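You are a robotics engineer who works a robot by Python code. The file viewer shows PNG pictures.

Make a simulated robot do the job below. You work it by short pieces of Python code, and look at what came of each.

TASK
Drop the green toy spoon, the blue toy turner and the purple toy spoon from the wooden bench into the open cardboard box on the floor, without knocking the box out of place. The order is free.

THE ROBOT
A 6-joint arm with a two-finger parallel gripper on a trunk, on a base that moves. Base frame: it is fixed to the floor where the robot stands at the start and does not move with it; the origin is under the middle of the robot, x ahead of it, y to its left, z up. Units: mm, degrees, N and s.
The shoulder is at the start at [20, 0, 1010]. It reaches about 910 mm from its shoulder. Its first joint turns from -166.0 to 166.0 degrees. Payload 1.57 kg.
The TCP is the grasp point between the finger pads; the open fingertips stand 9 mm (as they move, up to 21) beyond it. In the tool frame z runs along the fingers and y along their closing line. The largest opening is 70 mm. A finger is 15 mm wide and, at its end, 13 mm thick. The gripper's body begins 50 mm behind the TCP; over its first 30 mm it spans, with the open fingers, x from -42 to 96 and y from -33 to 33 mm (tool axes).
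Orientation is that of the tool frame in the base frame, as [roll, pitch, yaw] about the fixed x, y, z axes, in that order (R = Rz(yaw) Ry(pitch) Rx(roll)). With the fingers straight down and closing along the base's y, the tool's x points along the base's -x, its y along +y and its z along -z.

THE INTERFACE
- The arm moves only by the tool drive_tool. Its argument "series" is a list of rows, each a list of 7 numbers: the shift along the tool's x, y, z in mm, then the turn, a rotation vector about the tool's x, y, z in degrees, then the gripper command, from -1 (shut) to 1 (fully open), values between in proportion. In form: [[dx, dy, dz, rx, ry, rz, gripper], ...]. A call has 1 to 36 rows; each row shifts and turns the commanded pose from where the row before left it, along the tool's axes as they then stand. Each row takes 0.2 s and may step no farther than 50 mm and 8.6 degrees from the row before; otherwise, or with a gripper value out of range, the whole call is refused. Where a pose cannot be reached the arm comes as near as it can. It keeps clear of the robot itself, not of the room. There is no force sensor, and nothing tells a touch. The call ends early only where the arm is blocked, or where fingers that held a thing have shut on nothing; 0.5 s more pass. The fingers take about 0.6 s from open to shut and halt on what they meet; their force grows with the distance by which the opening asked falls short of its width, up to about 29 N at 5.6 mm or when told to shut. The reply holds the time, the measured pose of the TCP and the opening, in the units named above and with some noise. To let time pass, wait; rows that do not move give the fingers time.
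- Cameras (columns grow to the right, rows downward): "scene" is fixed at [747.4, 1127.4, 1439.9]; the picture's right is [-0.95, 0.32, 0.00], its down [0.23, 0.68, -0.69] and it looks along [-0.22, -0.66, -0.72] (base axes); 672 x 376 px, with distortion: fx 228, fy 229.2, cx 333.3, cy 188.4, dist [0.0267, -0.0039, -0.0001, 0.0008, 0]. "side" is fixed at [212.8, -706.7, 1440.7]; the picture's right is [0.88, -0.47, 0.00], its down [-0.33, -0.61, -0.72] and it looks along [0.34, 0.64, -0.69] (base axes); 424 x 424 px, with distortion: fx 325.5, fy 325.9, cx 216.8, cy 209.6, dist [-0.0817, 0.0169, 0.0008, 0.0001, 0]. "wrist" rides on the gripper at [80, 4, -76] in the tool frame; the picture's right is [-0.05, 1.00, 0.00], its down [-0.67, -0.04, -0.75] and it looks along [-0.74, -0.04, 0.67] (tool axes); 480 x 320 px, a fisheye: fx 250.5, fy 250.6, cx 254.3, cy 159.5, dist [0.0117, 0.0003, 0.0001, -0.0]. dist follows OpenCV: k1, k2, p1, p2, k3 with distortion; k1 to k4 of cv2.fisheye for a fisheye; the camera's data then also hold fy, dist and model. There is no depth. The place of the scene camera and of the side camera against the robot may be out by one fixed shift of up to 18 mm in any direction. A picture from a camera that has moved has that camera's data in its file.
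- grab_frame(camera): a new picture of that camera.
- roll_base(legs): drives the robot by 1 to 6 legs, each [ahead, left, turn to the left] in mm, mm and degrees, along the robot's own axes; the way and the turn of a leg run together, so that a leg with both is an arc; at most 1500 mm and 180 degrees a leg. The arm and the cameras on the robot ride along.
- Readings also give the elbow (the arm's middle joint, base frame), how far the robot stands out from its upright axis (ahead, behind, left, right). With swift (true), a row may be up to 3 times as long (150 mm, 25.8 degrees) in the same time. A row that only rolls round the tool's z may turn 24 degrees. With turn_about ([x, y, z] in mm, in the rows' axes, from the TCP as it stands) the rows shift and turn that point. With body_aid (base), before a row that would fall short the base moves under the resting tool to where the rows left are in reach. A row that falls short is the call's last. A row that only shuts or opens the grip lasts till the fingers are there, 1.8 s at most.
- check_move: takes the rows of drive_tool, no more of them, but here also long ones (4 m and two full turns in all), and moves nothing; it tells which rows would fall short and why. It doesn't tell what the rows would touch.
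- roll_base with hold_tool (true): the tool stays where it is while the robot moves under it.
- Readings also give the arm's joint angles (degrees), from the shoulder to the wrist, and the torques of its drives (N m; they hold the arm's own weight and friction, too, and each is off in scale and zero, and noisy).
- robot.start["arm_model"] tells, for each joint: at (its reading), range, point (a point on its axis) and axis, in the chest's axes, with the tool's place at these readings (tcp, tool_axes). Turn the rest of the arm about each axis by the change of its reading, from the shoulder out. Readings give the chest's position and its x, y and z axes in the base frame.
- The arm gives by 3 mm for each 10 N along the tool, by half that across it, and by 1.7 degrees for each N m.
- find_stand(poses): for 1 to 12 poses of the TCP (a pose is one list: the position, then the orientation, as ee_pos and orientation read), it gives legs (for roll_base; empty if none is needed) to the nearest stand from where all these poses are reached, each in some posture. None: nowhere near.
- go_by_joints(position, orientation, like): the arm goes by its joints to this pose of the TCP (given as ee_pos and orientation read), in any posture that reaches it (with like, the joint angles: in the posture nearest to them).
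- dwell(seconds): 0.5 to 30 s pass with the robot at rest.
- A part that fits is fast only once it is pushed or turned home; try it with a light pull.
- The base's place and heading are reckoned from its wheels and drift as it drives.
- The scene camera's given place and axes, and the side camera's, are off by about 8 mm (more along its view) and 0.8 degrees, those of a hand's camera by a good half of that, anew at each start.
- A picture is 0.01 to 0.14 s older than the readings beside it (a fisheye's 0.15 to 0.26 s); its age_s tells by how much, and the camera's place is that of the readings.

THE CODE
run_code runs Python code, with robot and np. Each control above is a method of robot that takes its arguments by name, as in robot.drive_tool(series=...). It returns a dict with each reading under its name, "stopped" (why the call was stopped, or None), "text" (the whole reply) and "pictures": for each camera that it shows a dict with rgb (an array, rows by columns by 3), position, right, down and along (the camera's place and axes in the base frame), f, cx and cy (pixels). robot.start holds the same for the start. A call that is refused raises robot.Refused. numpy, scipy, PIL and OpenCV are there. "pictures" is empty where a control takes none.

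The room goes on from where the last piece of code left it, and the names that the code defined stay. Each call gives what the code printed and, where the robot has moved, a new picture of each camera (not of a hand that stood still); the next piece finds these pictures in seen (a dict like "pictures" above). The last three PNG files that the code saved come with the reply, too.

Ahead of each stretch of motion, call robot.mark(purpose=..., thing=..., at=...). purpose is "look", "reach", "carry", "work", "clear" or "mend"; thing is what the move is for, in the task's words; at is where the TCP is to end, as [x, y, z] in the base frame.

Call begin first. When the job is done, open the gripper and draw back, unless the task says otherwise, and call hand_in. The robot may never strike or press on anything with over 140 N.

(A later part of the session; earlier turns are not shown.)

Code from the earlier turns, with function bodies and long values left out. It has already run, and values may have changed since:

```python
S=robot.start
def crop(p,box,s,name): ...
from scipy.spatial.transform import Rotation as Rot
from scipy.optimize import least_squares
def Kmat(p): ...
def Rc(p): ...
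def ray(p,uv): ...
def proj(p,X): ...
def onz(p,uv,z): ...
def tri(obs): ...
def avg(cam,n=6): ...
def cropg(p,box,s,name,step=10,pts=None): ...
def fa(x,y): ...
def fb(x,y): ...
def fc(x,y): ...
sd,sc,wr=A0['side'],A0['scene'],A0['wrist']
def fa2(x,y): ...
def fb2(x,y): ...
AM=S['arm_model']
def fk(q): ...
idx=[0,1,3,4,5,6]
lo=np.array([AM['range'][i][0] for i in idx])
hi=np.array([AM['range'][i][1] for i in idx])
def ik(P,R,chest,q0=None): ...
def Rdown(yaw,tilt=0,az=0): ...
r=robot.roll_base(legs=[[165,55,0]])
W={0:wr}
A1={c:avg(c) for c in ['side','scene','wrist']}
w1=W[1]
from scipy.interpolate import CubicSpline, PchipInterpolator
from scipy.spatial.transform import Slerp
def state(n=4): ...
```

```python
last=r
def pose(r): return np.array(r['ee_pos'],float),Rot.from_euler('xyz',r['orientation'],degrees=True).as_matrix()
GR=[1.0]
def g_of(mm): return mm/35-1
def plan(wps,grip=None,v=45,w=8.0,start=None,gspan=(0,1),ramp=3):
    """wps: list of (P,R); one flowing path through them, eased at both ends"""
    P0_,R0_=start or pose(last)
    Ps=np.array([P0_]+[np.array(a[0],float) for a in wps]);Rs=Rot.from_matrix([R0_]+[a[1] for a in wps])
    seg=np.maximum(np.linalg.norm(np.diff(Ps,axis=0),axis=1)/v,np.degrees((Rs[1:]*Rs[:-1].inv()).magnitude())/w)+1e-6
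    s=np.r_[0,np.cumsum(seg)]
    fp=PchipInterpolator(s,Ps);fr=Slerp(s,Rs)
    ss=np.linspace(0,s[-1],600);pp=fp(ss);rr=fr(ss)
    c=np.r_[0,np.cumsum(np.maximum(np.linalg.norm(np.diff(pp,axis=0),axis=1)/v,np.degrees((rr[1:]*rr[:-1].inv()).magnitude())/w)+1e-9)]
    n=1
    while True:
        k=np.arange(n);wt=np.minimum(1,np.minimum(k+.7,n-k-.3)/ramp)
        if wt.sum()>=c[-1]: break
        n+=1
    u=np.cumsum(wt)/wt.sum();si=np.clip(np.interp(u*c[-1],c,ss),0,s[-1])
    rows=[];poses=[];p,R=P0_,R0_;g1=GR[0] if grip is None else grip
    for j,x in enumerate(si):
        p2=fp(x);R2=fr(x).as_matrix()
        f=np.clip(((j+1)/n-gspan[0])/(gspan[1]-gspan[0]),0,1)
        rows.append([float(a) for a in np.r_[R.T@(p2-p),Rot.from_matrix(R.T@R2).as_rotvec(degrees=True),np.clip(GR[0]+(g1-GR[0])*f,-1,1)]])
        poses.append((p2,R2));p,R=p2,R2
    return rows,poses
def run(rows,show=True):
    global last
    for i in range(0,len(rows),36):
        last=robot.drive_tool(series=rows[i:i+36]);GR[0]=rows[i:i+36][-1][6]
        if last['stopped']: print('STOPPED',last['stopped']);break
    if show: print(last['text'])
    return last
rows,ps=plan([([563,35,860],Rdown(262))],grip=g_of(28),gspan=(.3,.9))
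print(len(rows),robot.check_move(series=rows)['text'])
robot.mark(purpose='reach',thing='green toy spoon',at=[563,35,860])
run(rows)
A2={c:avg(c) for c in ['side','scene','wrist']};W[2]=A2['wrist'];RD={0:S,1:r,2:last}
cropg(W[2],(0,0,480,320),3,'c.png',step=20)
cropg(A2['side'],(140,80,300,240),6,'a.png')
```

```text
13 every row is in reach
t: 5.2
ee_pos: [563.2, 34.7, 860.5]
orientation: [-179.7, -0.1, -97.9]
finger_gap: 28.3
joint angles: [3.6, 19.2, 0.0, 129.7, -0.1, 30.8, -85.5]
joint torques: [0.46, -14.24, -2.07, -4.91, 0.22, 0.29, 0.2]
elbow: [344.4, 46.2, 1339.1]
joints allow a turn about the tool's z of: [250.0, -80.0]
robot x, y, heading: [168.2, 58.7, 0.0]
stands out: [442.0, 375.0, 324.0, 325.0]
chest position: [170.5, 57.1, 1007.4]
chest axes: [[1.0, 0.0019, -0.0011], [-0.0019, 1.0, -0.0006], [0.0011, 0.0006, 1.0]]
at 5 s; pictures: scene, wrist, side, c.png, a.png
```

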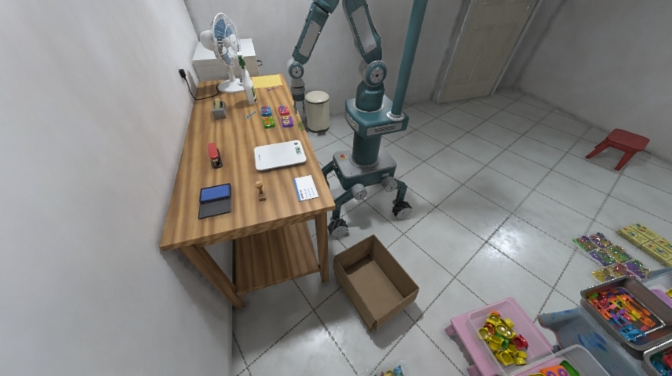

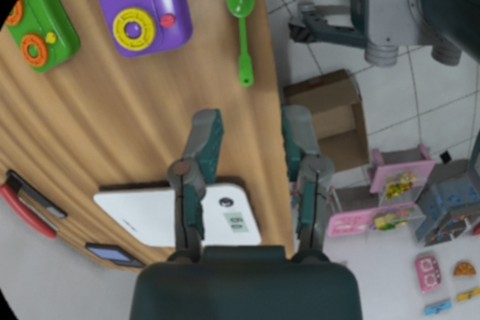

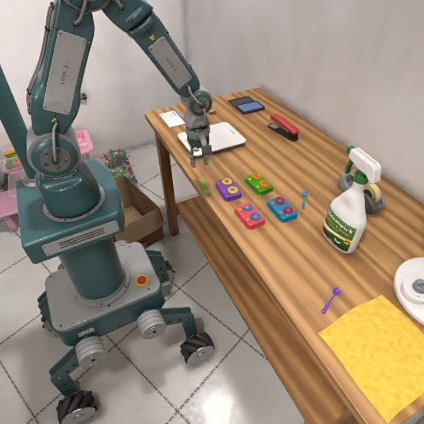

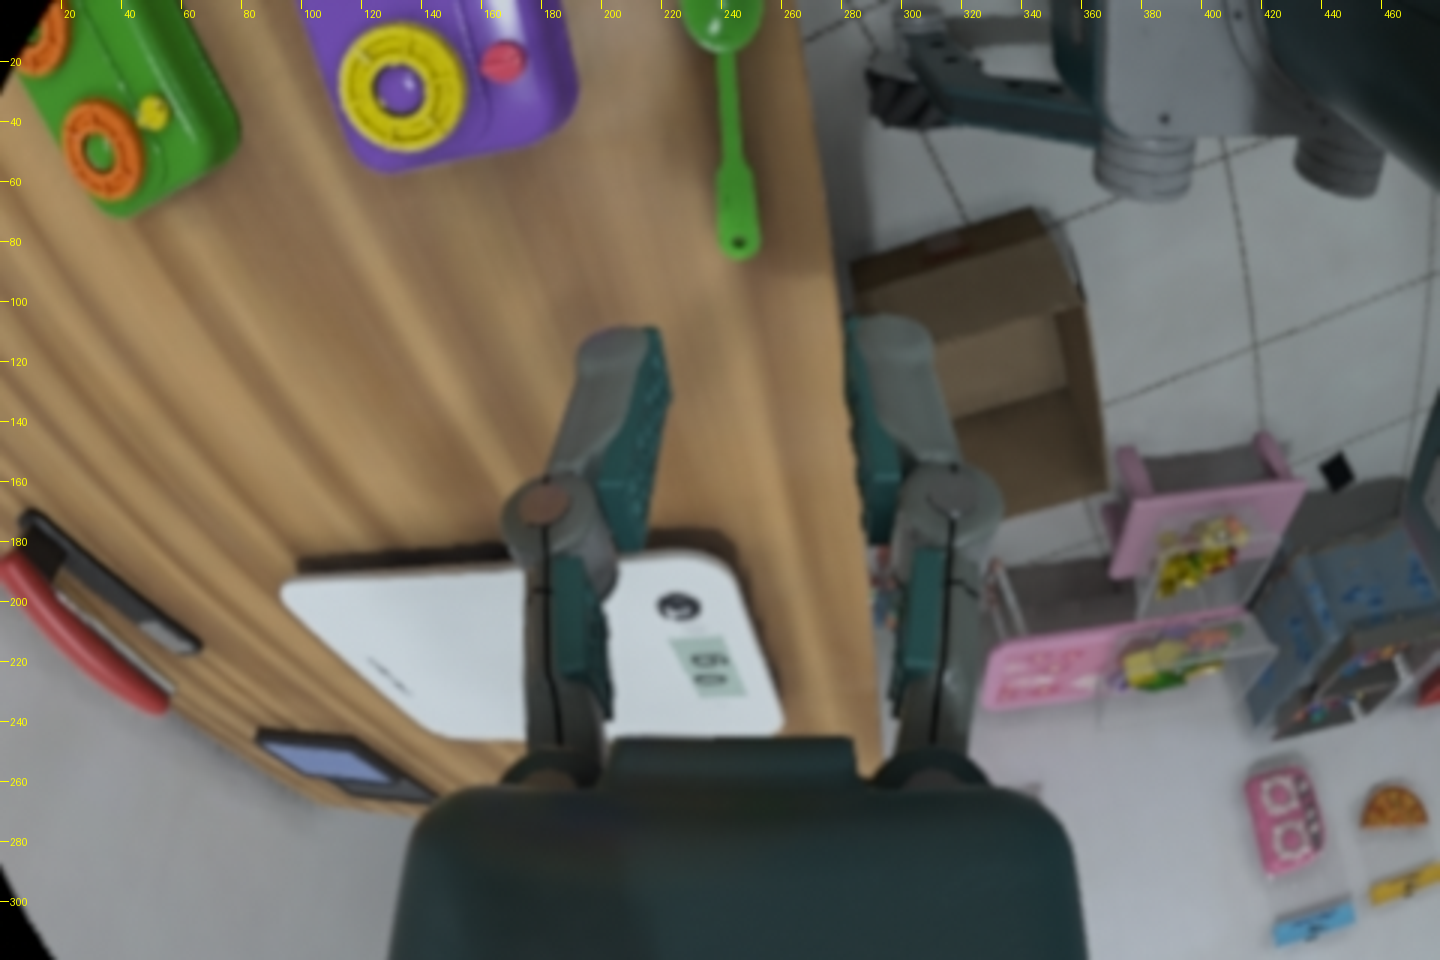

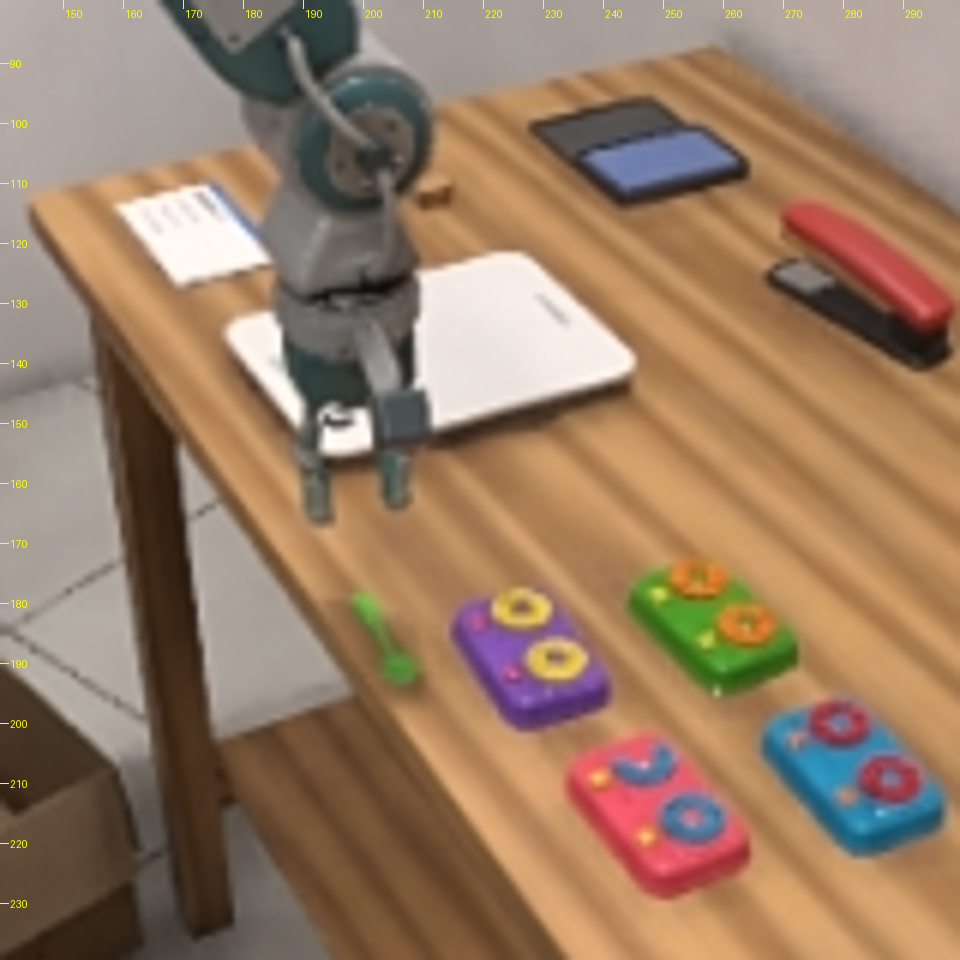

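```python
w2=W[2]
cropg(w1,(0,50,190,200),7,'a.png')
cropg(w2,(100,0,320,170),6,'b.png')
Pt,Rt=pose(RD[1])
pts=[proj(w1,Pt+Rt@np.array([x,y,9])) for x in (-7.5,7.5) for y in (-34.75,34.75)]
cropg(w1,(130,80,380,215),6,'c.png',pts=pts)
print(np.array(pts))
for n,o in dict(
 hole=[(w1,fc(362,198)),(w2,fc(739,243))],
 btn=[(w1,fc(701,294)),(w2,fc(678,606))],
 knob=[(w1,fc(266,304)),(w2,fc(504,62))],
 ring=[(w1,fc(282,346)),(w2,fc(402,87))],
 gknob=[(w1,fc(308,449)),(w2,fc(152,113))],
).items(): print(n,*tri(o))
```

```text
[[186.6 157. ]
 [326.1 151.7]
 [178.8 135.1]
 [331.  128.9]]
hole [568.7  54.7 760.3] [array([0.8, 1.8]), array([ 3. , -1.5])]
btn [624.4 196.9 776.3] [array([0.3, 2.1]), array([ 1.8, -1.2])]
knob [606.5 -11.3 773.7] [array([0.6, 2. ]), array([ 4.1, -2.3])]
ring [631.2 -13.9 775.2] [array([0.5, 2.1]), array([ 4.1, -2.5])]
gknob [702.8 -36.7 775.8] [array([0. , 2.3]), array([ 4.1, -2.6])]
at 5 s; pictures: a.png, b.png, c.png
```

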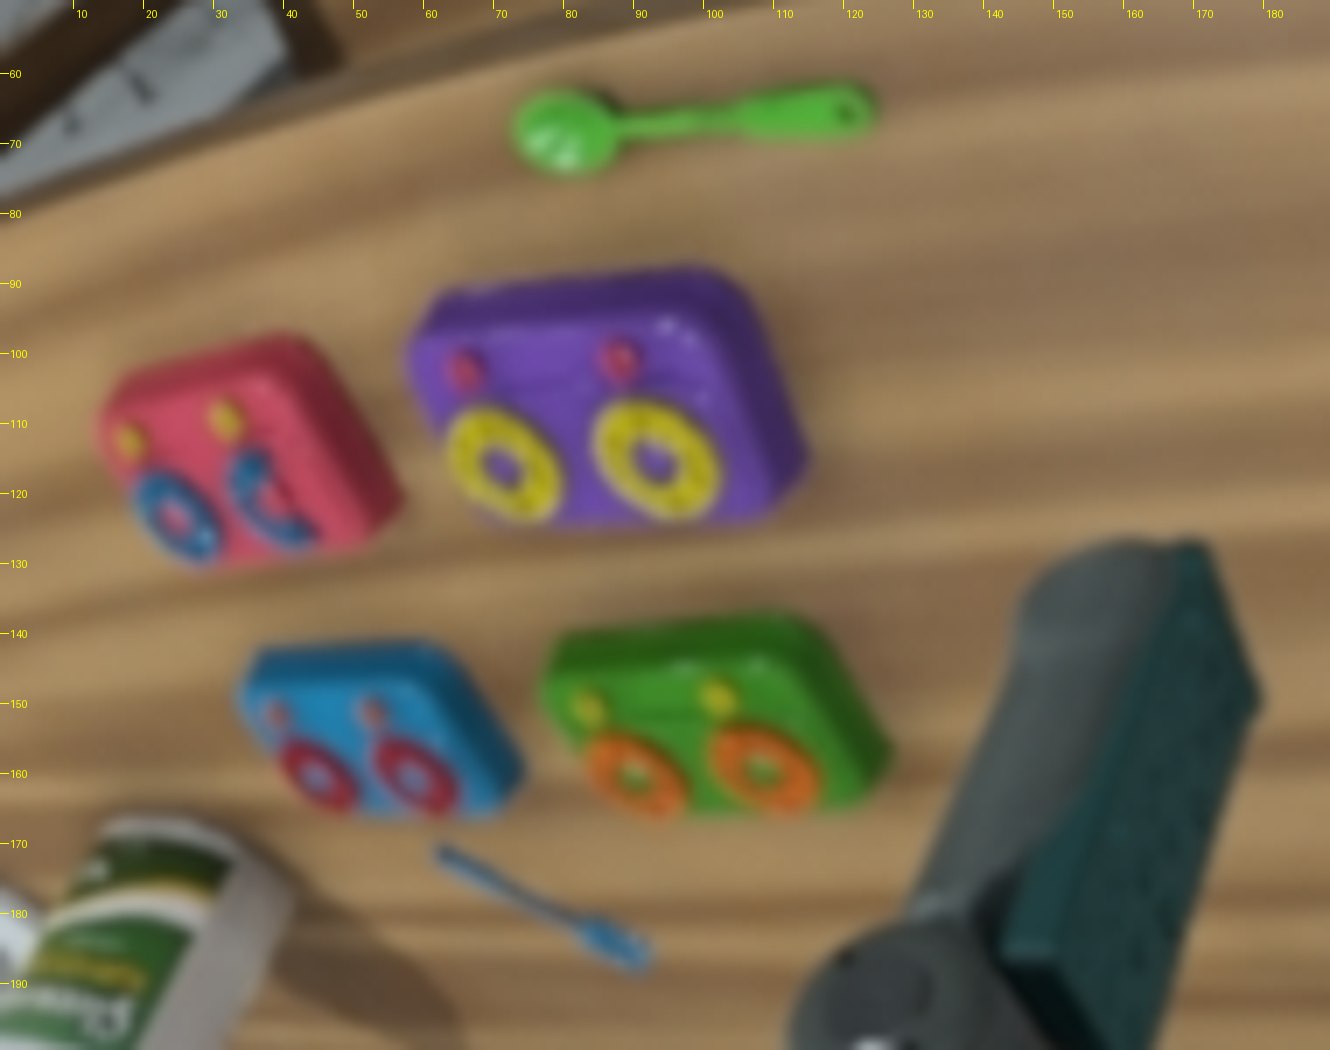

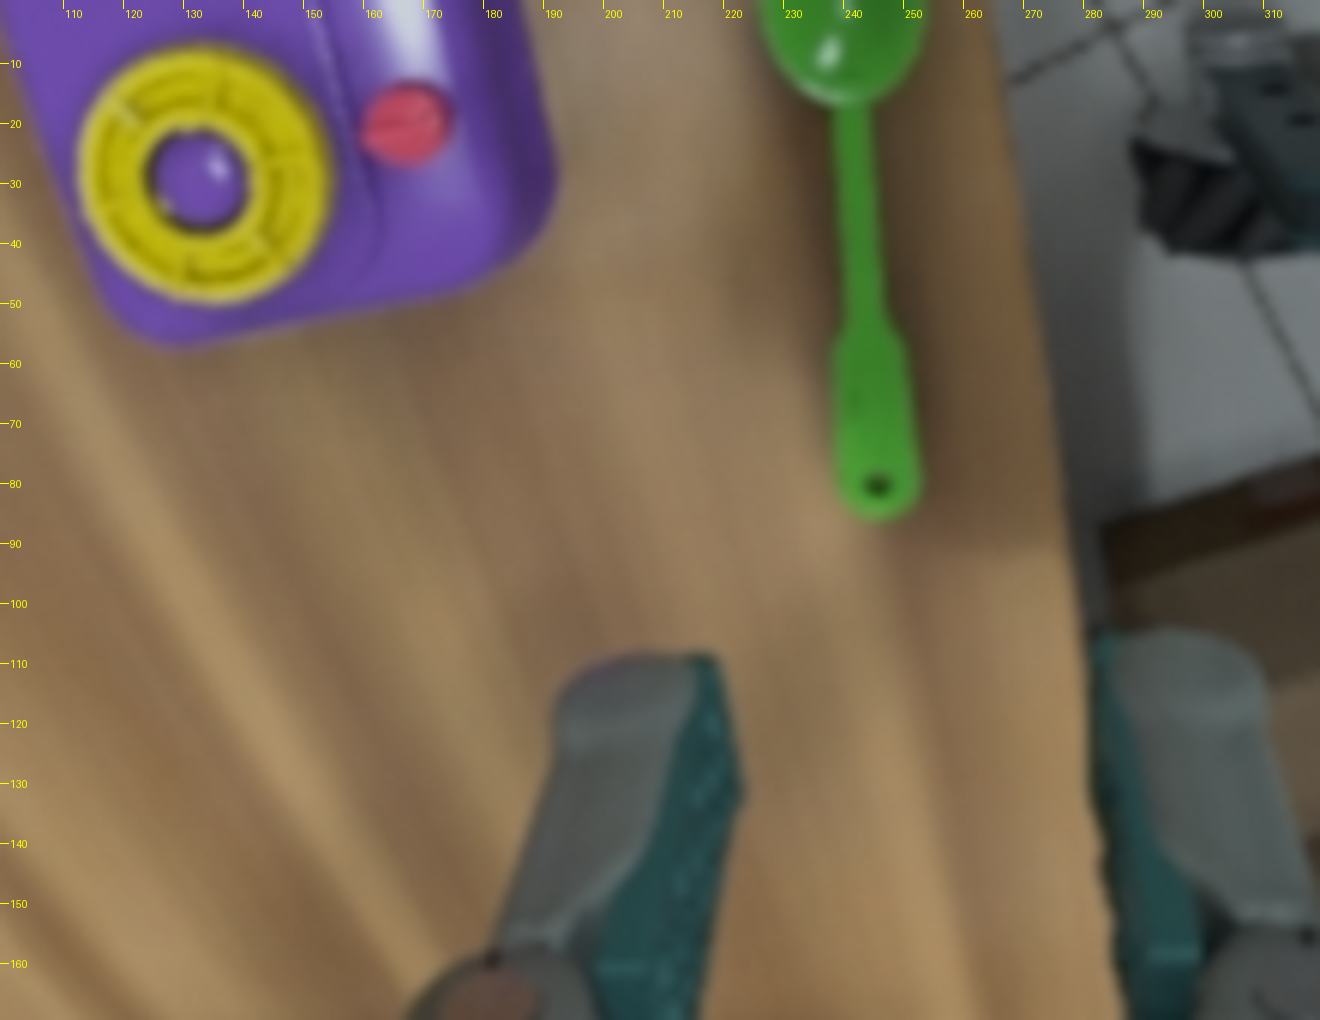

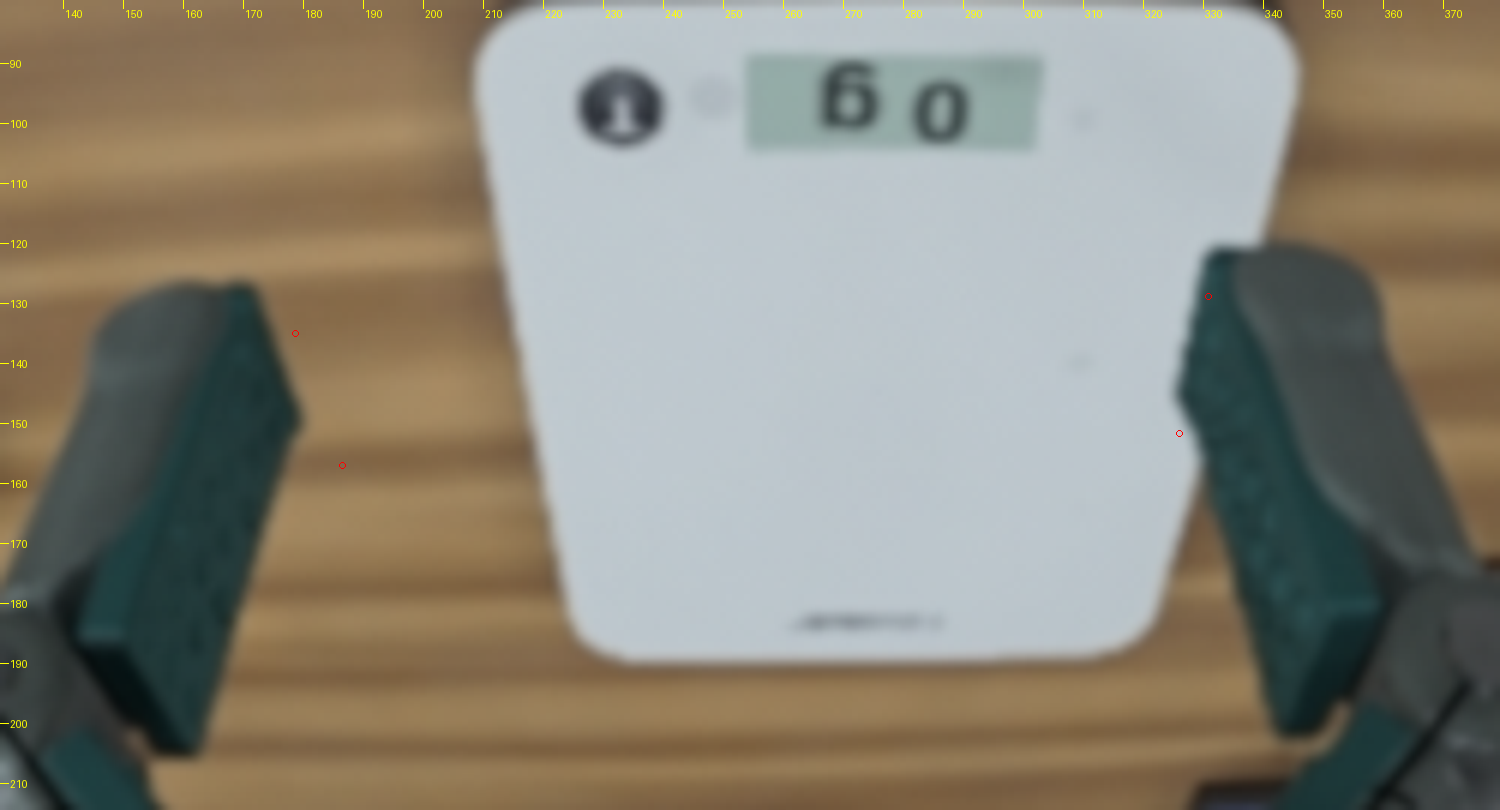

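```python
def fz(b,s): return lambda x,y:(b[0]+x/s-.5,b[1]+y/s-.5)
f7=fz((0,50),7);f6=fz((100,0),6);f6c=fz((130,80),6);fs=fz((140,80),6);f3=fz((0,0),3);f5=fz((170,0),5)
OB={
 'hole':{1:f7(846,113),2:f6(878,486)},
 'gend':{0:fc(579,459),1:f7(877,111),2:f6(880,521),'sd':fs(360,591),'sc':fb(604,482)},
 'gneck':{1:f7(620,128),2:f6(850,108)},
 'btn':{0:fc(833,540),1:f6c(621,107),2:fc(678,606),'sd':fa(132,47),'sc':fb(575,562)},
 'zero':{0:fc(946,540),1:f6c(941,112),2:fc(717,679)},
 'lcd1':{0:fc(879,525),1:f6c(745,54),2:fc(722,637)},
 'lcd2':{0:fc(879,551),1:f6c(747,152),2:fc(669,639)},
 'logo':{1:f6c(868,622),2:fc(388,675),'sc':fb(357,644),'sd':fa2(811,259)},
 'knob':{1:f7(620,359),2:f6(406,124),'sd':fs(480,623)},
 'ring':{1:f7(657,461),2:f6(203,176),'sd':fs(521,607),'sc':fb(517,431)},
 'gknob':{1:f7(718,698),2:fc(152,113),'sd':fs(660,594)},
 'gring':{1:f7(764,770),2:fc(101,151),'sd':fs(698,578),'sc':fb(404,434)},
 'card1':{0:fc(1341,486),1:fc(1399,275),'sd':fa2(446,172),'sc':fb2(173,101)},
 'card2':{0:fc(1298,556),1:fc(1344,388),'sd':fa2(529,152),'sc':fb2(57,127)},
 'card3':{0:fc(1192,488),1:fc(1205,247),'sd':fa2(501,238),'sc':fb(667,750)},
 'card4':{1:fc(1157,380),'sd':fa2(585,218),'sc':fb(561,771)},
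 'bench':{0:fc(1426,429),'sd':fa2(374,165),'sc':fb2(270,155)},
 'bhandle':{1:f7(434,849),'sd':fa(666,343),'sc':fb(335,372)},
 'bhead':{1:f7(613,943),'sd':fa(674,270),'sc':fb(288,403)},
 'phandle':{0:fc(26,511),'sd':fa(765,866),'sc':fb(466,227)},
 'pbowl':{0:fc(79,556),'sd':fa(834,757),'sc':fb(412,238)},
 'cloth':{'sd':fa(741,968),'sc':fb(496,210)},
 'c_nn':{'sd':fa2(213,765),'sc':fb2(503,327),2:fc(1083,303)},
 'c_pn':{'sd':fa2(443,640),'sc':fb2(272,461),0:fc(1115,84)},
 'c_pp':{'sd':fa2(273,484),'sc':fb2(516,842),0:fc(1370,68)},
 'c_np':{'sd':fa2(60,582),'sc':fb2(773,650),2:fc(1106,492)},
}
FING=[((7.5,-34.75,0),(171.8,126.5)),((-7.5,-34.75,0),(179.7,149.5)),((7.5,34.75,0),(330.3,120.5)),((-7.5,34.75,0),(325.3,145)),
      ((7.5,-14.1,1),(219,108.3)),((-7.5,-14.1,1),(223.5,131)),((7.5,14.1,1),(281,105))]
PLANE=['card1','card2','card3','card4','bench','cloth']
def adj(p,d,e=None):
    q=dict(p);M=Rc(p);q['position']=p['position']+M.T@d[:3]
    M=Rot.from_rotvec(d[3:6],degrees=True).as_matrix().T@M
    if e is not None:
        q['position']=q['position']+e[:3];M=M@Rot.from_rotvec(e[3:6],degrees=True).as_matrix().T
    q['right'],q['down'],q['along']=M;return q
def BA(verbose=True,fw=1.0):
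    names=list(OB);views=sorted(W);base={'sd':sd,'sc':sc,**W}
    X0=[tri([(base[k],uv) for k,uv in OB[n].items()])[0] for n in names]
    nv=len(views);o=22+6*nv
    x0=np.r_[np.zeros(18),9,20,0,762,np.zeros(6*nv),np.ravel(X0)]
    def cams(x):
        C={'sd':adj(sd,x[6:12]),'sc':adj(sc,x[12:18])}
        for i,v in enumerate(views): C[v]=adj(W[v],x[:6],x[22+6*i:28+6*i])
        return C
    Pt,Rt=pose(RD[1]);P2,R2=pose(RD[2])
    def f(x):
        C=cams(x);X=x[o:].reshape(-1,3);res=[]
        for k in C:
            ii=[i for i,n in enumerate(names) if k in OB[n]]
            if ii: res.append(((np.atleast_2d(proj(C[k],X[ii]))-np.array([OB[names[i]][k] for i in ii]))/.5).ravel())
        c=adj(W[1],x[:6])
        for (a,b,j),uv in FING: res.append(fw*(proj(c,Pt+Rt@np.array([a,b+np.sign(b)*x[20],x[18+j]]))-uv)/1.0)
        res.append((proj(C['sd'],P2+R2@np.array([5,0,x[19]]))-np.mean([fs(321,524),fs(397,509)],0))/.8)
        res+= [x[:3]/3,x[3:6]/.4,x[6:9]/12,x[9:12]/.7,x[12:15]/12,x[15:18]/.7,[(x[18]-9)/.5,(x[19]-20)/1,x[20]/.7]]
        for i,v in enumerate(views):
            e=x[22+6*i:28+6*i];res.append(e/(np.array([3,3,.7,.1,.1,.3]) if v==0 else np.array([.5,.5,.5,.1,.1,.1])))
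        res.append([(X[names.index(n)][2]-x[21])/1.0 for n in PLANE])
        return np.concatenate(res)
    s=least_squares(f,x0,loss='soft_l1',f_scale=1.5,x_scale='jac');x=s.x;C=cams(x);X=dict(zip(names,x[o:].reshape(-1,3)))
    sig=np.sqrt(np.diag(np.linalg.inv(s.jac.T@s.jac)))
    print('wrist',np.round(x[:6],2).tolist(),'sd',x[6:12],'sc',x[12:18],'tips',x[18:21],'table',round(x[21],1),'+-',round(sig[21],1))
    if verbose:
        for i,n in enumerate(names): print(n,X[n],sig[o+3*i:o+3*i+3],{k:np.round(proj(C[k],X[n])-uv,1).tolist() for k,uv in OB[n].items()})
    return x,C,X
xb,C,X=BA()
```

```text
wrist [2.63, 2.65, 2.48, -0.49, -0.3, -0.32] sd [ 9.7  4.8 19.4  0.3  0.   0.2] sc [-4.  -0.  15.1 -0.3  0.1 -0.3] tips [ 8.8 20.6  0.6] table 767.7 +- 1.7
hole [570.2  57.4 767.1] [0.7 0.9 1.3] {1: [-0.1, -0.1], 2: [-0.1, 0.0]}
gend [571.2  63.2 766. ] [0.7 0.9 1.2] {0: [0.4, 0.6], 1: [-0.1, -0.3], 2: [-0.1, -0.1], 'sd': [-0.1, 0.2], 'sc': [0.2, -0.3]}
gneck [562.7   7.1 767.8] [0.7 1.  1.5] {1: [-0.2, -0.3], 2: [-0.1, 0.1]}
btn [624.3 197.5 783. ] [0.9 0.9 1.3] {0: [0.1, -0.0], 1: [0.0, 0.4], 2: [0.2, -0.1], 'sd': [0.2, 0.5], 'sc': [0.2, -0.1]}
zero [625.8 261.2 784.3] [1.3 1.  1.6] {0: [-0.1, -0.2], 1: [-0.0, -0.6], 2: [-0.8, 0.6]}
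lcd1 [612.7 222.9 783.2] [1.  0.9 1.4] {0: [0.2, 0.3], 1: [-0.1, 0.2], 2: [0.3, -0.4]}
lcd2 [636.  222.5 783.2] [1.  1.  1.4] {0: [-0.8, -0.0], 1: [0.4, -0.1], 2: [-0.1, 0.1]}
logo [800.2 247.8 782.1] [1.8 1.4 1.6] {1: [0.0, 0.1], 2: [0.0, -0.1], 'sc': [0.2, -0.0], 'sd': [0.1, -0.1]}
knob [606.9  -7.1 781.2] [0.9 1.  1.5] {1: [0.1, 0.2], 2: [0.1, -0.1], 'sd': [-0.2, -0.0]}
ring [630.9  -9.5 783.2] [1.  1.  1.5] {1: [-0.1, -0.1], 2: [-0.1, 0.1], 'sd': [0.1, 0.3], 'sc': [0.3, 0.1]}
gknob [702.3 -32.1 782.6] [1.5 1.1 1.6] {1: [0.1, 0.4], 2: [0.1, -0.1], 'sd': [-0.0, -0.2]}
gring [726.8 -31.3 783.4] [1.6 1.2 1.6] {1: [0.0, 0.3], 2: [0.0, -0.1], 'sd': [-0.0, -0.1], 'sc': [0.5, 0.5]}
card1 [612.1 544.1 767.9] [2.  2.7 1.8] {0: [0.4, -0.4], 1: [-0.2, 0.2], 'sd': [0.1, 0.1], 'sc': [-0.1, -0.2]}
card2 [688.9 545.5 768.7] [2.3 2.9 1.9] {0: [-0.7, -0.5], 1: [0.1, -0.0], 'sd': [-0.1, -0.3], 'sc': [-0.2, 0.5]}
card3 [608.5 417.4 767.7] [1.6 1.8 1.8] {0: [-0.1, -0.1], 1: [-0.0, 0.2], 'sd': [-0.6, 0.0], 'sc': [0.0, 0.1]}
card4 [685.6 415.9 768.3] [2.  2.  1.9] {1: [-0.1, -0.4], 'sd': [0.3, -0.5], 'sc': [-0.4, 0.3]}
bench [564.5 599.7 764. ] [2.6 3.9 2.4] {0: [0.2, 0.3], 'sd': [-0.1, -0.4], 'sc': [0.0, -1.0]}
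bhandle [ 778.3 -207.6  763.8] [2.2 2.4 2.2] {1: [-0.0, 0.1], 'sd': [-0.2, 0.2], 'sc': [-0.4, -0.1]}
bhead [ 824.7 -158.6  764.8] [2.3 2.2 2.2] {1: [-0.0, 0.1], 'sd': [-0.1, 0.1], 'sc': [-0.2, 0.0]}
phandle [ 603.1 -496.7  763.6] [2.7 3.6 2.8] {0: [-0.2, -0.4], 'sd': [0.2, -0.2], 'sc': [-0.1, -0.0]}
pbowl [ 666.3 -470.8  767. ] [2.8 3.5 2.7] {0: [-0.1, 0.2], 'sd': [-0.1, 0.1], 'sc': [-0.1, 0.5]}
cloth [ 559.8 -529.9  767.3] [3.  4.  1.9] {'sd': [0.1, -0.1], 'sc': [0.2, -0.5]}
c_nn [276.5 488.  246.3] [3.3 3.9 5.5] {'sd': [-0.1, -0.0], 'sc': [-0.2, 0.1], 2: [0.1, 0.0]}
c_pn [540.9 548.  243.9] [2.8 3.6 5.8] {'sd': [-0.1, 0.4], 'sc': [-0.1, -0.1], 0: [0.2, 0.2]}
c_pp [462.3 903.  241.6] [3.8 5.9 6.2] {'sd': [0.4, 0.1], 'sc': [0.3, -0.1], 0: [0.1, 0.1]}
c_np [197.6 843.2 246.7] [4.4 5.9 5.9] {'sd': [0.1, -0.2], 'sc': [-0.1, 0.1], 2: [0.3, -0.1]}
at 5 s; pictures: none, as the robot has not moved
```

```python
robot.mark(purpose='reach',thing='green toy spoon',at=[568,43,786])
rows,ps=plan([([568.1,43,800],Rdown(261.5))],v=25,ramp=2)
run(rows)
W[3]=avg('wrist');RD[3]=last
c3=adj(W[3],xb[:6])
names=['hole','gend','gneck','btn','zero','lcd1','lcd2','knob','ring','gknob','gring','logo']
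for n in names: print(n,proj(c3,X[n]))
cropg(W[3],(0,0,480,320),3,'c.png',step=20)
cropg(W[3],(180,20,330,180),7,'b.png')
```

```text
t: 6.6
ee_pos: [567.0, 44.2, 798.3]
orientation: [-180.0, -0.1, -98.4]
finger_gap: 28.3
joint angles: [2.2, 28.8, 0.0, 129.3, -0.3, 21.8, -83.4]
joint torques: [0.43, -16.51, -2.37, -4.11, 0.18, 0.18, 0.24]
elbow: [397.8, 50.4, 1308.6]
joints allow a turn about the tool's z of: [250.0, -90.0]
robot x, y, heading: [168.2, 58.7, 0.0]
stands out: [444.0, 375.0, 324.0, 325.0]
chest position: [170.8, 58.4, 1009.1]
chest axes: [[1.0, 0.0019, -0.0012], [-0.0019, 1.0, -0.0006], [0.0012, 0.0006, 1.0]]
hole [245.1 121.7]
gend [245.7 128.3]
gneck [236.5  35.1]
btn [223.9 248.3]
zero [238.4 267.7]
lcd1 [241.2 256.2]
lcd2 [220.6 256.9]
knob [124.7  44.6]
ring [80.5 59.5]
gknob [-9.2 71.2]
gring [-22.5  86. ]
logo [119.  259.8]
at 7 s; pictures: scene, wrist, side, c.png, b.png
```

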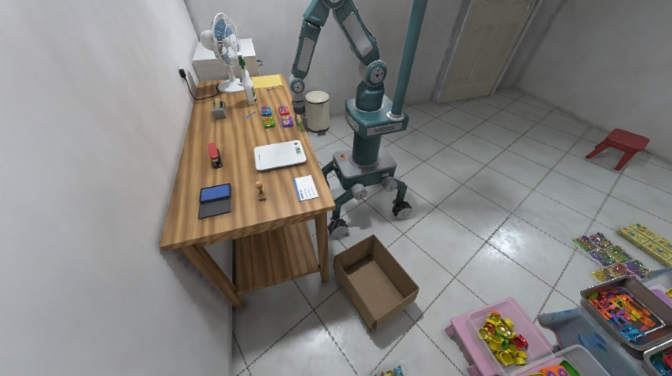

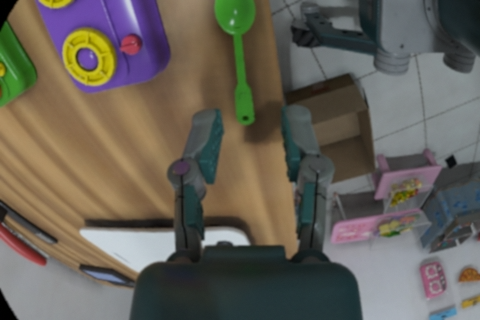

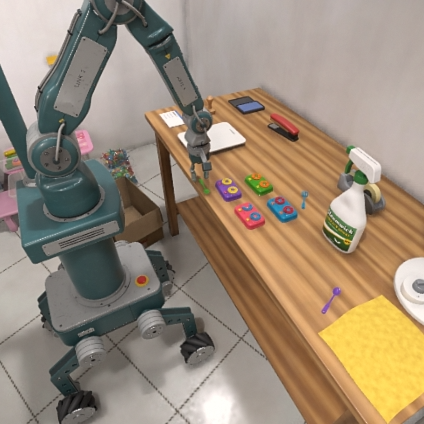

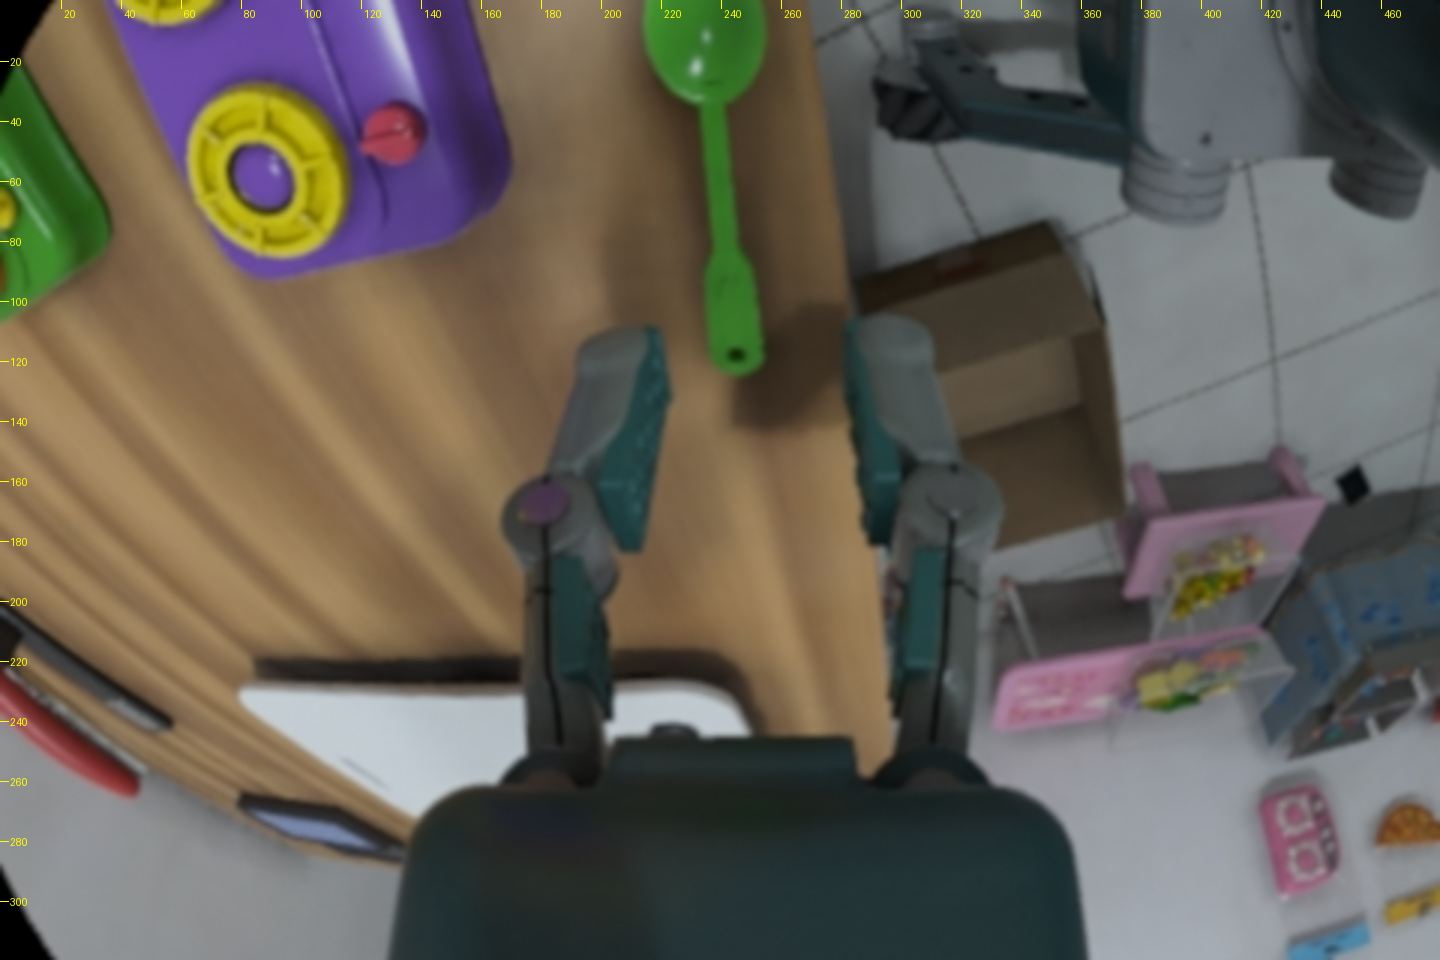

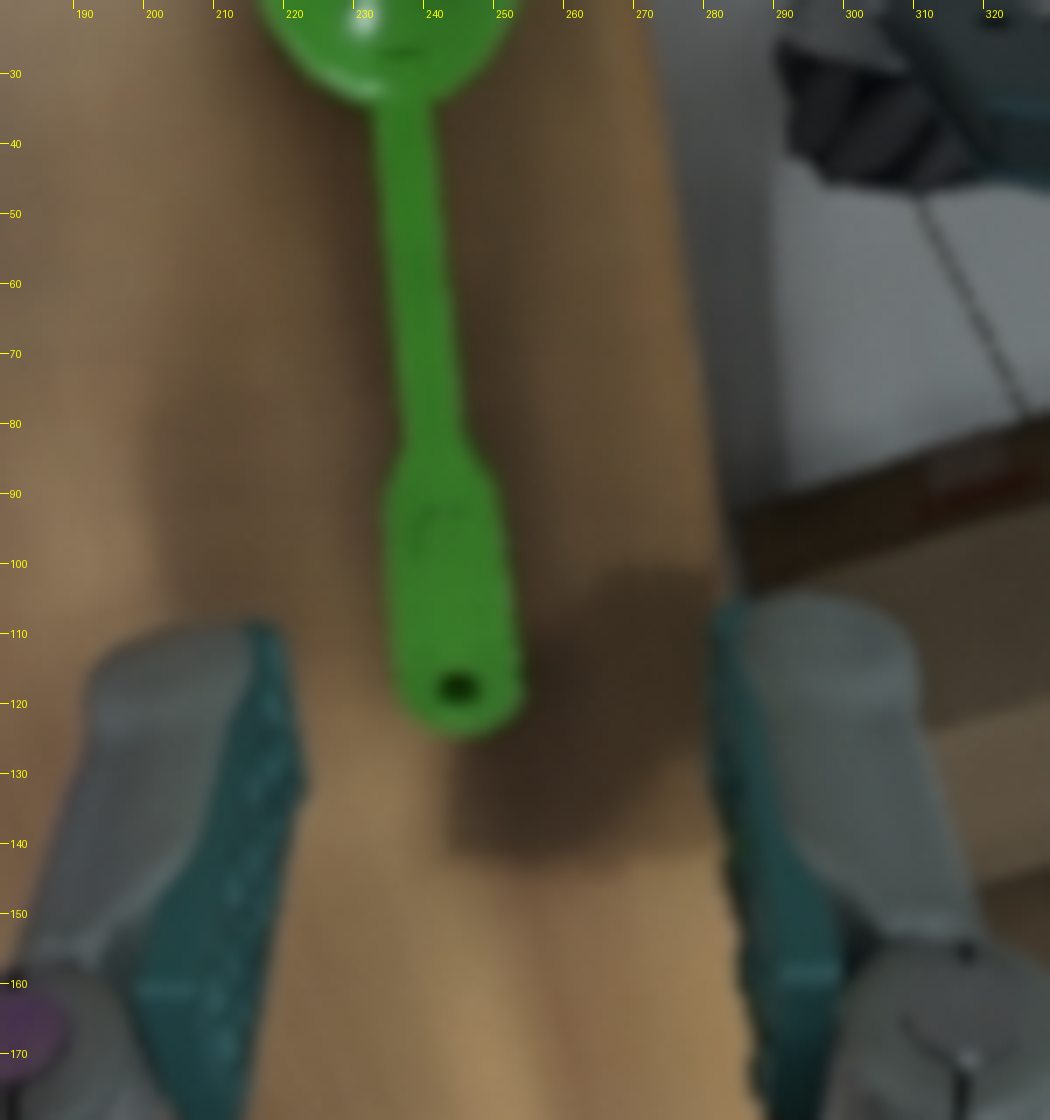

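```python
f7b=fz((180,20),7)
OB['hole'][3]=f7b(458,688);OB['gend'][3]=f7b(461,738);OB['gneck'][3]=f7b(403,103)
OB['knob'][3]=fc(394,133);OB['ring'][3]=fc(266,172);OB['logo'][3]=fc(363,772)
OB['c_nn'][3]=fc(1103,322);OB['c_np'][3]=fc(1125,517)
xb,C,X=BA()
for k in (0,1,2,3):
    P_,R_=pose(RD[k]);print(k,R_.T@(W[k]['position']-P_),np.round(R_.T@W[k]['along'],4).tolist())
print([robot.grab_frame(camera='wrist')['pictures']['wrist']['position'] for i in range(4)])
```

```text
wrist [2.42, 2.76, 1.14, -0.48, -0.18, -0.31] sd [12.4  6.7 14.4  0.3 -0.1  0.2] sc [-2.5  2.1  9.7 -0.3  0.1 -0.5] tips [ 8.8 20.8  0.9] table 767.1 +- 1.8
hole [570.4  57.5 765.9] [0.6 0.9 1.3] {1: [0.0, -0.1], 2: [-0.4, -0.2], 3: [0.3, 0.1]}
gend [571.5  63.4 765. ] [0.6 0.8 1.3] {0: [0.5, 0.7], 1: [-0.0, -0.1], 2: [-0.4, -0.1], 'sd': [-0.1, 0.2], 'sc': [0.1, -0.3], 3: [0.4, -0.1]}
gneck [562.8   6.9 766.6] [0.6 0.9 1.5] {1: [-0.2, -0.3], 2: [-0.4, 0.0], 3: [0.1, 0.0]}
btn [624.4 198.4 782.3] [0.9 0.9 1.3] {0: [0.1, -0.0], 1: [0.1, 0.4], 2: [0.2, -0.1], 'sd': [0.2, 0.5], 'sc': [0.2, -0.2]}
zero [625.8 262.5 783.7] [1.3 1.  1.7] {0: [-0.1, -0.2], 1: [-0.0, -0.6], 2: [-0.8, 0.7]}
lcd1 [612.7 223.9 782.6] [1.  0.9 1.4] {0: [0.2, 0.3], 1: [-0.0, 0.2], 2: [0.3, -0.4]}
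lcd2 [636.1 223.6 782.5] [1.  1.  1.4] {0: [-0.8, -0.0], 1: [0.4, -0.1], 2: [-0.1, 0.2]}
logo [801.4 249.5 780.9] [1.6 1.4 1.6] {1: [0.1, -0.1], 2: [0.1, -0.2], 'sc': [0.1, -0.0], 'sd': [0.1, -0.0], 3: [-0.2, 0.2]}
knob [607.1  -6.9 780.2] [0.8 0.9 1.5] {1: [0.2, 0.1], 2: [0.4, 0.3], 'sd': [-0.3, -0.1], 3: [-0.3, -0.3]}
ring [631.4  -9.5 781.5] [0.9 0.9 1.5] {1: [0.1, -0.4], 2: [0.4, 0.0], 'sd': [0.0, 0.4], 'sc': [0.4, 0.2], 3: [-0.6, 0.1]}
gknob [703.4 -32.3 781.3] [1.4 1.1 1.7] {1: [0.0, 0.4], 2: [0.2, -0.1], 'sd': [0.0, -0.1]}
gring [728.1 -31.5 782.2] [1.5 1.1 1.6] {1: [-0.0, 0.4], 2: [0.1, -0.1], 'sd': [0.0, -0.1], 'sc': [0.5, 0.4]}
card1 [611.6 547.3 767.4] [2.  2.8 1.8] {0: [0.5, -0.4], 1: [-0.3, 0.2], 'sd': [0.1, 0.1], 'sc': [-0.1, -0.1]}
card2 [688.9 548.9 768.3] [2.2 2.9 1.9] {0: [-0.6, -0.5], 1: [0.1, -0.1], 'sd': [-0.1, -0.4], 'sc': [-0.2, 0.5]}
card3 [608.2 419.7 767.2] [1.6 1.9 1.8] {0: [-0.1, -0.1], 1: [-0.0, 0.2], 'sd': [-0.6, 0.0], 'sc': [0.1, 0.1]}
card4 [685.8 418.4 767.7] [1.9 2.  1.9] {1: [-0.1, -0.4], 'sd': [0.3, -0.5], 'sc': [-0.4, 0.3]}
bench [563.7 603.1 763.6] [2.5 3.8 2.4] {0: [0.2, 0.4], 'sd': [-0.1, -0.4], 'sc': [0.0, -0.9]}
bhandle [ 780.1 -208.5  762. ] [2.2 2.3 2.2] {1: [-0.0, 0.1], 'sd': [-0.3, 0.2], 'sc': [-0.4, -0.0]}
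bhead [ 826.7 -159.1  763. ] [2.2 2.2 2.2] {1: [-0.0, 0.1], 'sd': [-0.2, 0.1], 'sc': [-0.2, 0.0]}
phandle [ 604.3 -499.7  762. ] [2.7 3.5 2.8] {0: [-0.2, -0.4], 'sd': [0.2, -0.2], 'sc': [-0.1, 0.0]}
pbowl [ 667.8 -473.5  765.4] [2.8 3.4 2.7] {0: [-0.1, 0.2], 'sd': [-0.1, 0.1], 'sc': [-0.1, 0.4]}
cloth [ 560.3 -533.4  766.7] [2.9 3.9 2. ] {'sd': [0.1, -0.1], 'sc': [0.3, -0.6]}
c_nn [273.7 489.6 242.6] [3.2 3.8 5.3] {'sd': [0.0, 0.2], 'sc': [-0.3, 0.1], 2: [-0.1, -0.3], 3: [0.2, 0.5]}
c_pn [539.4 551.1 241.3] [2.7 3.6 5.7] {'sd': [-0.1, 0.4], 'sc': [-0.2, -0.1], 0: [0.2, 0.1]}
c_pp [459.6 907.6 239.7] [3.7 5.7 6.1] {'sd': [0.4, 0.1], 'sc': [0.3, -0.1], 0: [0.0, 0.0]}
c_np [193.7 846.9 245.8] [4.3 5.7 5.7] {'sd': [0.0, -0.3], 'sc': [-0.0, 0.0], 2: [0.4, 0.1], 3: [-0.2, -0.4]}
0 [ 81.3   4.6 -76.3] [-0.7451, -0.0393, 0.6658]
1 [ 81.4   3.9 -73.9] [-0.7445, -0.0387, 0.6666]
2 [ 79.4   7.3 -75.7] [-0.7437, -0.0387, 0.6673]
3 [ 79.9   7.  -76.1] [-0.7436, -0.0394, 0.6675]
[array([548.4, -33.7, 874.5]), array([548.4, -33.7, 874.5]), array([548.4, -33.7, 874.5]), array([548.4, -33.7, 874.5])]
at 7 s; pictures: none, as the robot has not moved
```

```python
OFF=np.array([80.3,4.5,-75.8])
RCT=Rot.from_matrix([Rc(W[k])@pose(RD[k])[1] for k in (0,1,2,3)]).mean().as_matrix()  # tool->cam
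def toolof(p):
    R=Rc(p).T@RCT;return p['position']-R@OFF,R
def asread(p):
    P,R=toolof(p);return {'ee_pos':P,'orientation':Rot.from_matrix(R).as_euler('xyz',degrees=True)}
RD[1]=asread(W[1]);RD[2]=asread(W[2])
xb,C,X=BA(False)
P3,R3=toolof(W[3]);e=xb[22+18:28+18];print(P3,e)
for n in ('hole','gend','gneck'): print(n,X[n],R3.T@(X[n]-P3-e[:3]))
z=X['hole'][2]+.3
for n,uv in dict(shl=f7b(385,500),shr=f7b(497,485),l=f7b(392,690),r=f7b(524,690),nl=f7b(402,430),nr=f7b(463,430)).items(): print(n,R3.T@(onz(C[3],uv,z)-P3-e[:3]))
# bench edge line seen from several views gives the top's height
ed={3:[f7b(653,20),f7b(690,300),f7b(728,570),fc(880,690)],2:[f6(995,20),f6(1040,300),f6(1073,580),fc(872,680)],1:[fc(240,161),fc(500,119),fc(800,102)]}
for z in (758,762,766):
    print(z,{k:[onz(C[k],u,z)[:2].round(1).tolist() for u in v] for k,v in ed.items()})
```

```text
wrist [1.7, 0.67, 2.12, -0.51, -0.09, -0.38] sd [13.7  7.7 13.6  0.3 -0.2  0.2] sc [-0.9  3.4  9.9 -0.3  0.  -0.5] tips [ 8.8 20.7  0.8] table 764.8 +- 1.8
[564.6  44.9 798.5] [-0.3 -0.8  3.4  0.  -0.  -0. ]
hole [570.7  56.9 763.5] [-13.7  -4.4  38.3]
gend [571.7  62.8 762.7] [-19.8  -4.6  39.1]
gneck [563.2   6.3 764.3] [37.4 -4.4 37.7]
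shl [ 5.4 -8.7 38.1]
shr [ 6.3 -0.2 38.1]
l [-13.3 -10.1  38. ]
r [-13.9   0.9  38. ]
nl [11.6 -6.9 38.1]
nr [11.3 -2.4 38.1]
758 {3: [[546.2, 5.6], [547.0, 27.7], [547.4, 52.9], [555.0, 221.8]], 2: [[545.4, 0.4], [545.9, 37.0], [547.5, 80.1], [556.3, 322.5]], 1: [[541.9, -3.1], [548.4, 125.1], [552.4, 240.3]]}
762 {3: [[546.3, 4.3], [547.0, 25.7], [547.4, 50.0], [554.7, 213.2]], 2: [[545.4, -0.5], [545.9, 35.2], [547.5, 77.4], [556.0, 314.3]], 1: [[540.7, 0.4], [547.0, 126.7], [551.0, 240.2]]}
766 {3: [[546.3, 3.1], [547.0, 23.7], [547.4, 47.2], [554.5, 204.7]], 2: [[545.3, -1.4], [545.8, 33.5], [547.4, 74.7], [555.8, 306.0]], 1: [[539.4, 3.9], [545.6, 128.3], [549.5, 240.1]]}
at 7 s; pictures: none, as the robot has not moved
```

```python
def rel(d,fr=(.3,.4,.22,.08),rz=0):
    return [[float(d[0]*f),float(d[1]*f),float(d[2]*f),0,0,float(rz*f),GR[0]] for f in fr]
run(rel([-1,-4.3,18.5]))
W[4]=avg('wrist');RD[4]=last
print(toolof(W[4])[0])
cropg(W[4],(0,0,480,320),3,'c.png',step=20)
cropg(W[4],(180,20,330,180),7,'b.png')
```

```text
t: 7.9
ee_pos: [571.1, 43.3, 780.9]
orientation: [179.6, -0.1, -98.8]
finger_gap: 28.3
joint angles: [2.2, 32.0, 0.0, 128.1, 0.0, 20.3, -83.2]
joint torques: [0.55, -16.55, -2.33, -3.5, 0.24, 0.3, 0.3]
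elbow: [412.7, 47.4, 1299.2]
joints allow a turn about the tool's z of: [250.0, -90.0]
robot x, y, heading: [168.2, 58.7, 0.0]
stands out: [450.0, 375.0, 324.0, 325.0]
chest position: [170.8, 58.4, 1009.1]
chest axes: [[1.0, 0.0019, -0.0013], [-0.0019, 1.0, -0.0006], [0.0013, 0.0006, 1.0]]
[569.   44.8 780.2]
at 8 s; pictures: scene, wrist, side, c.png, b.png
```

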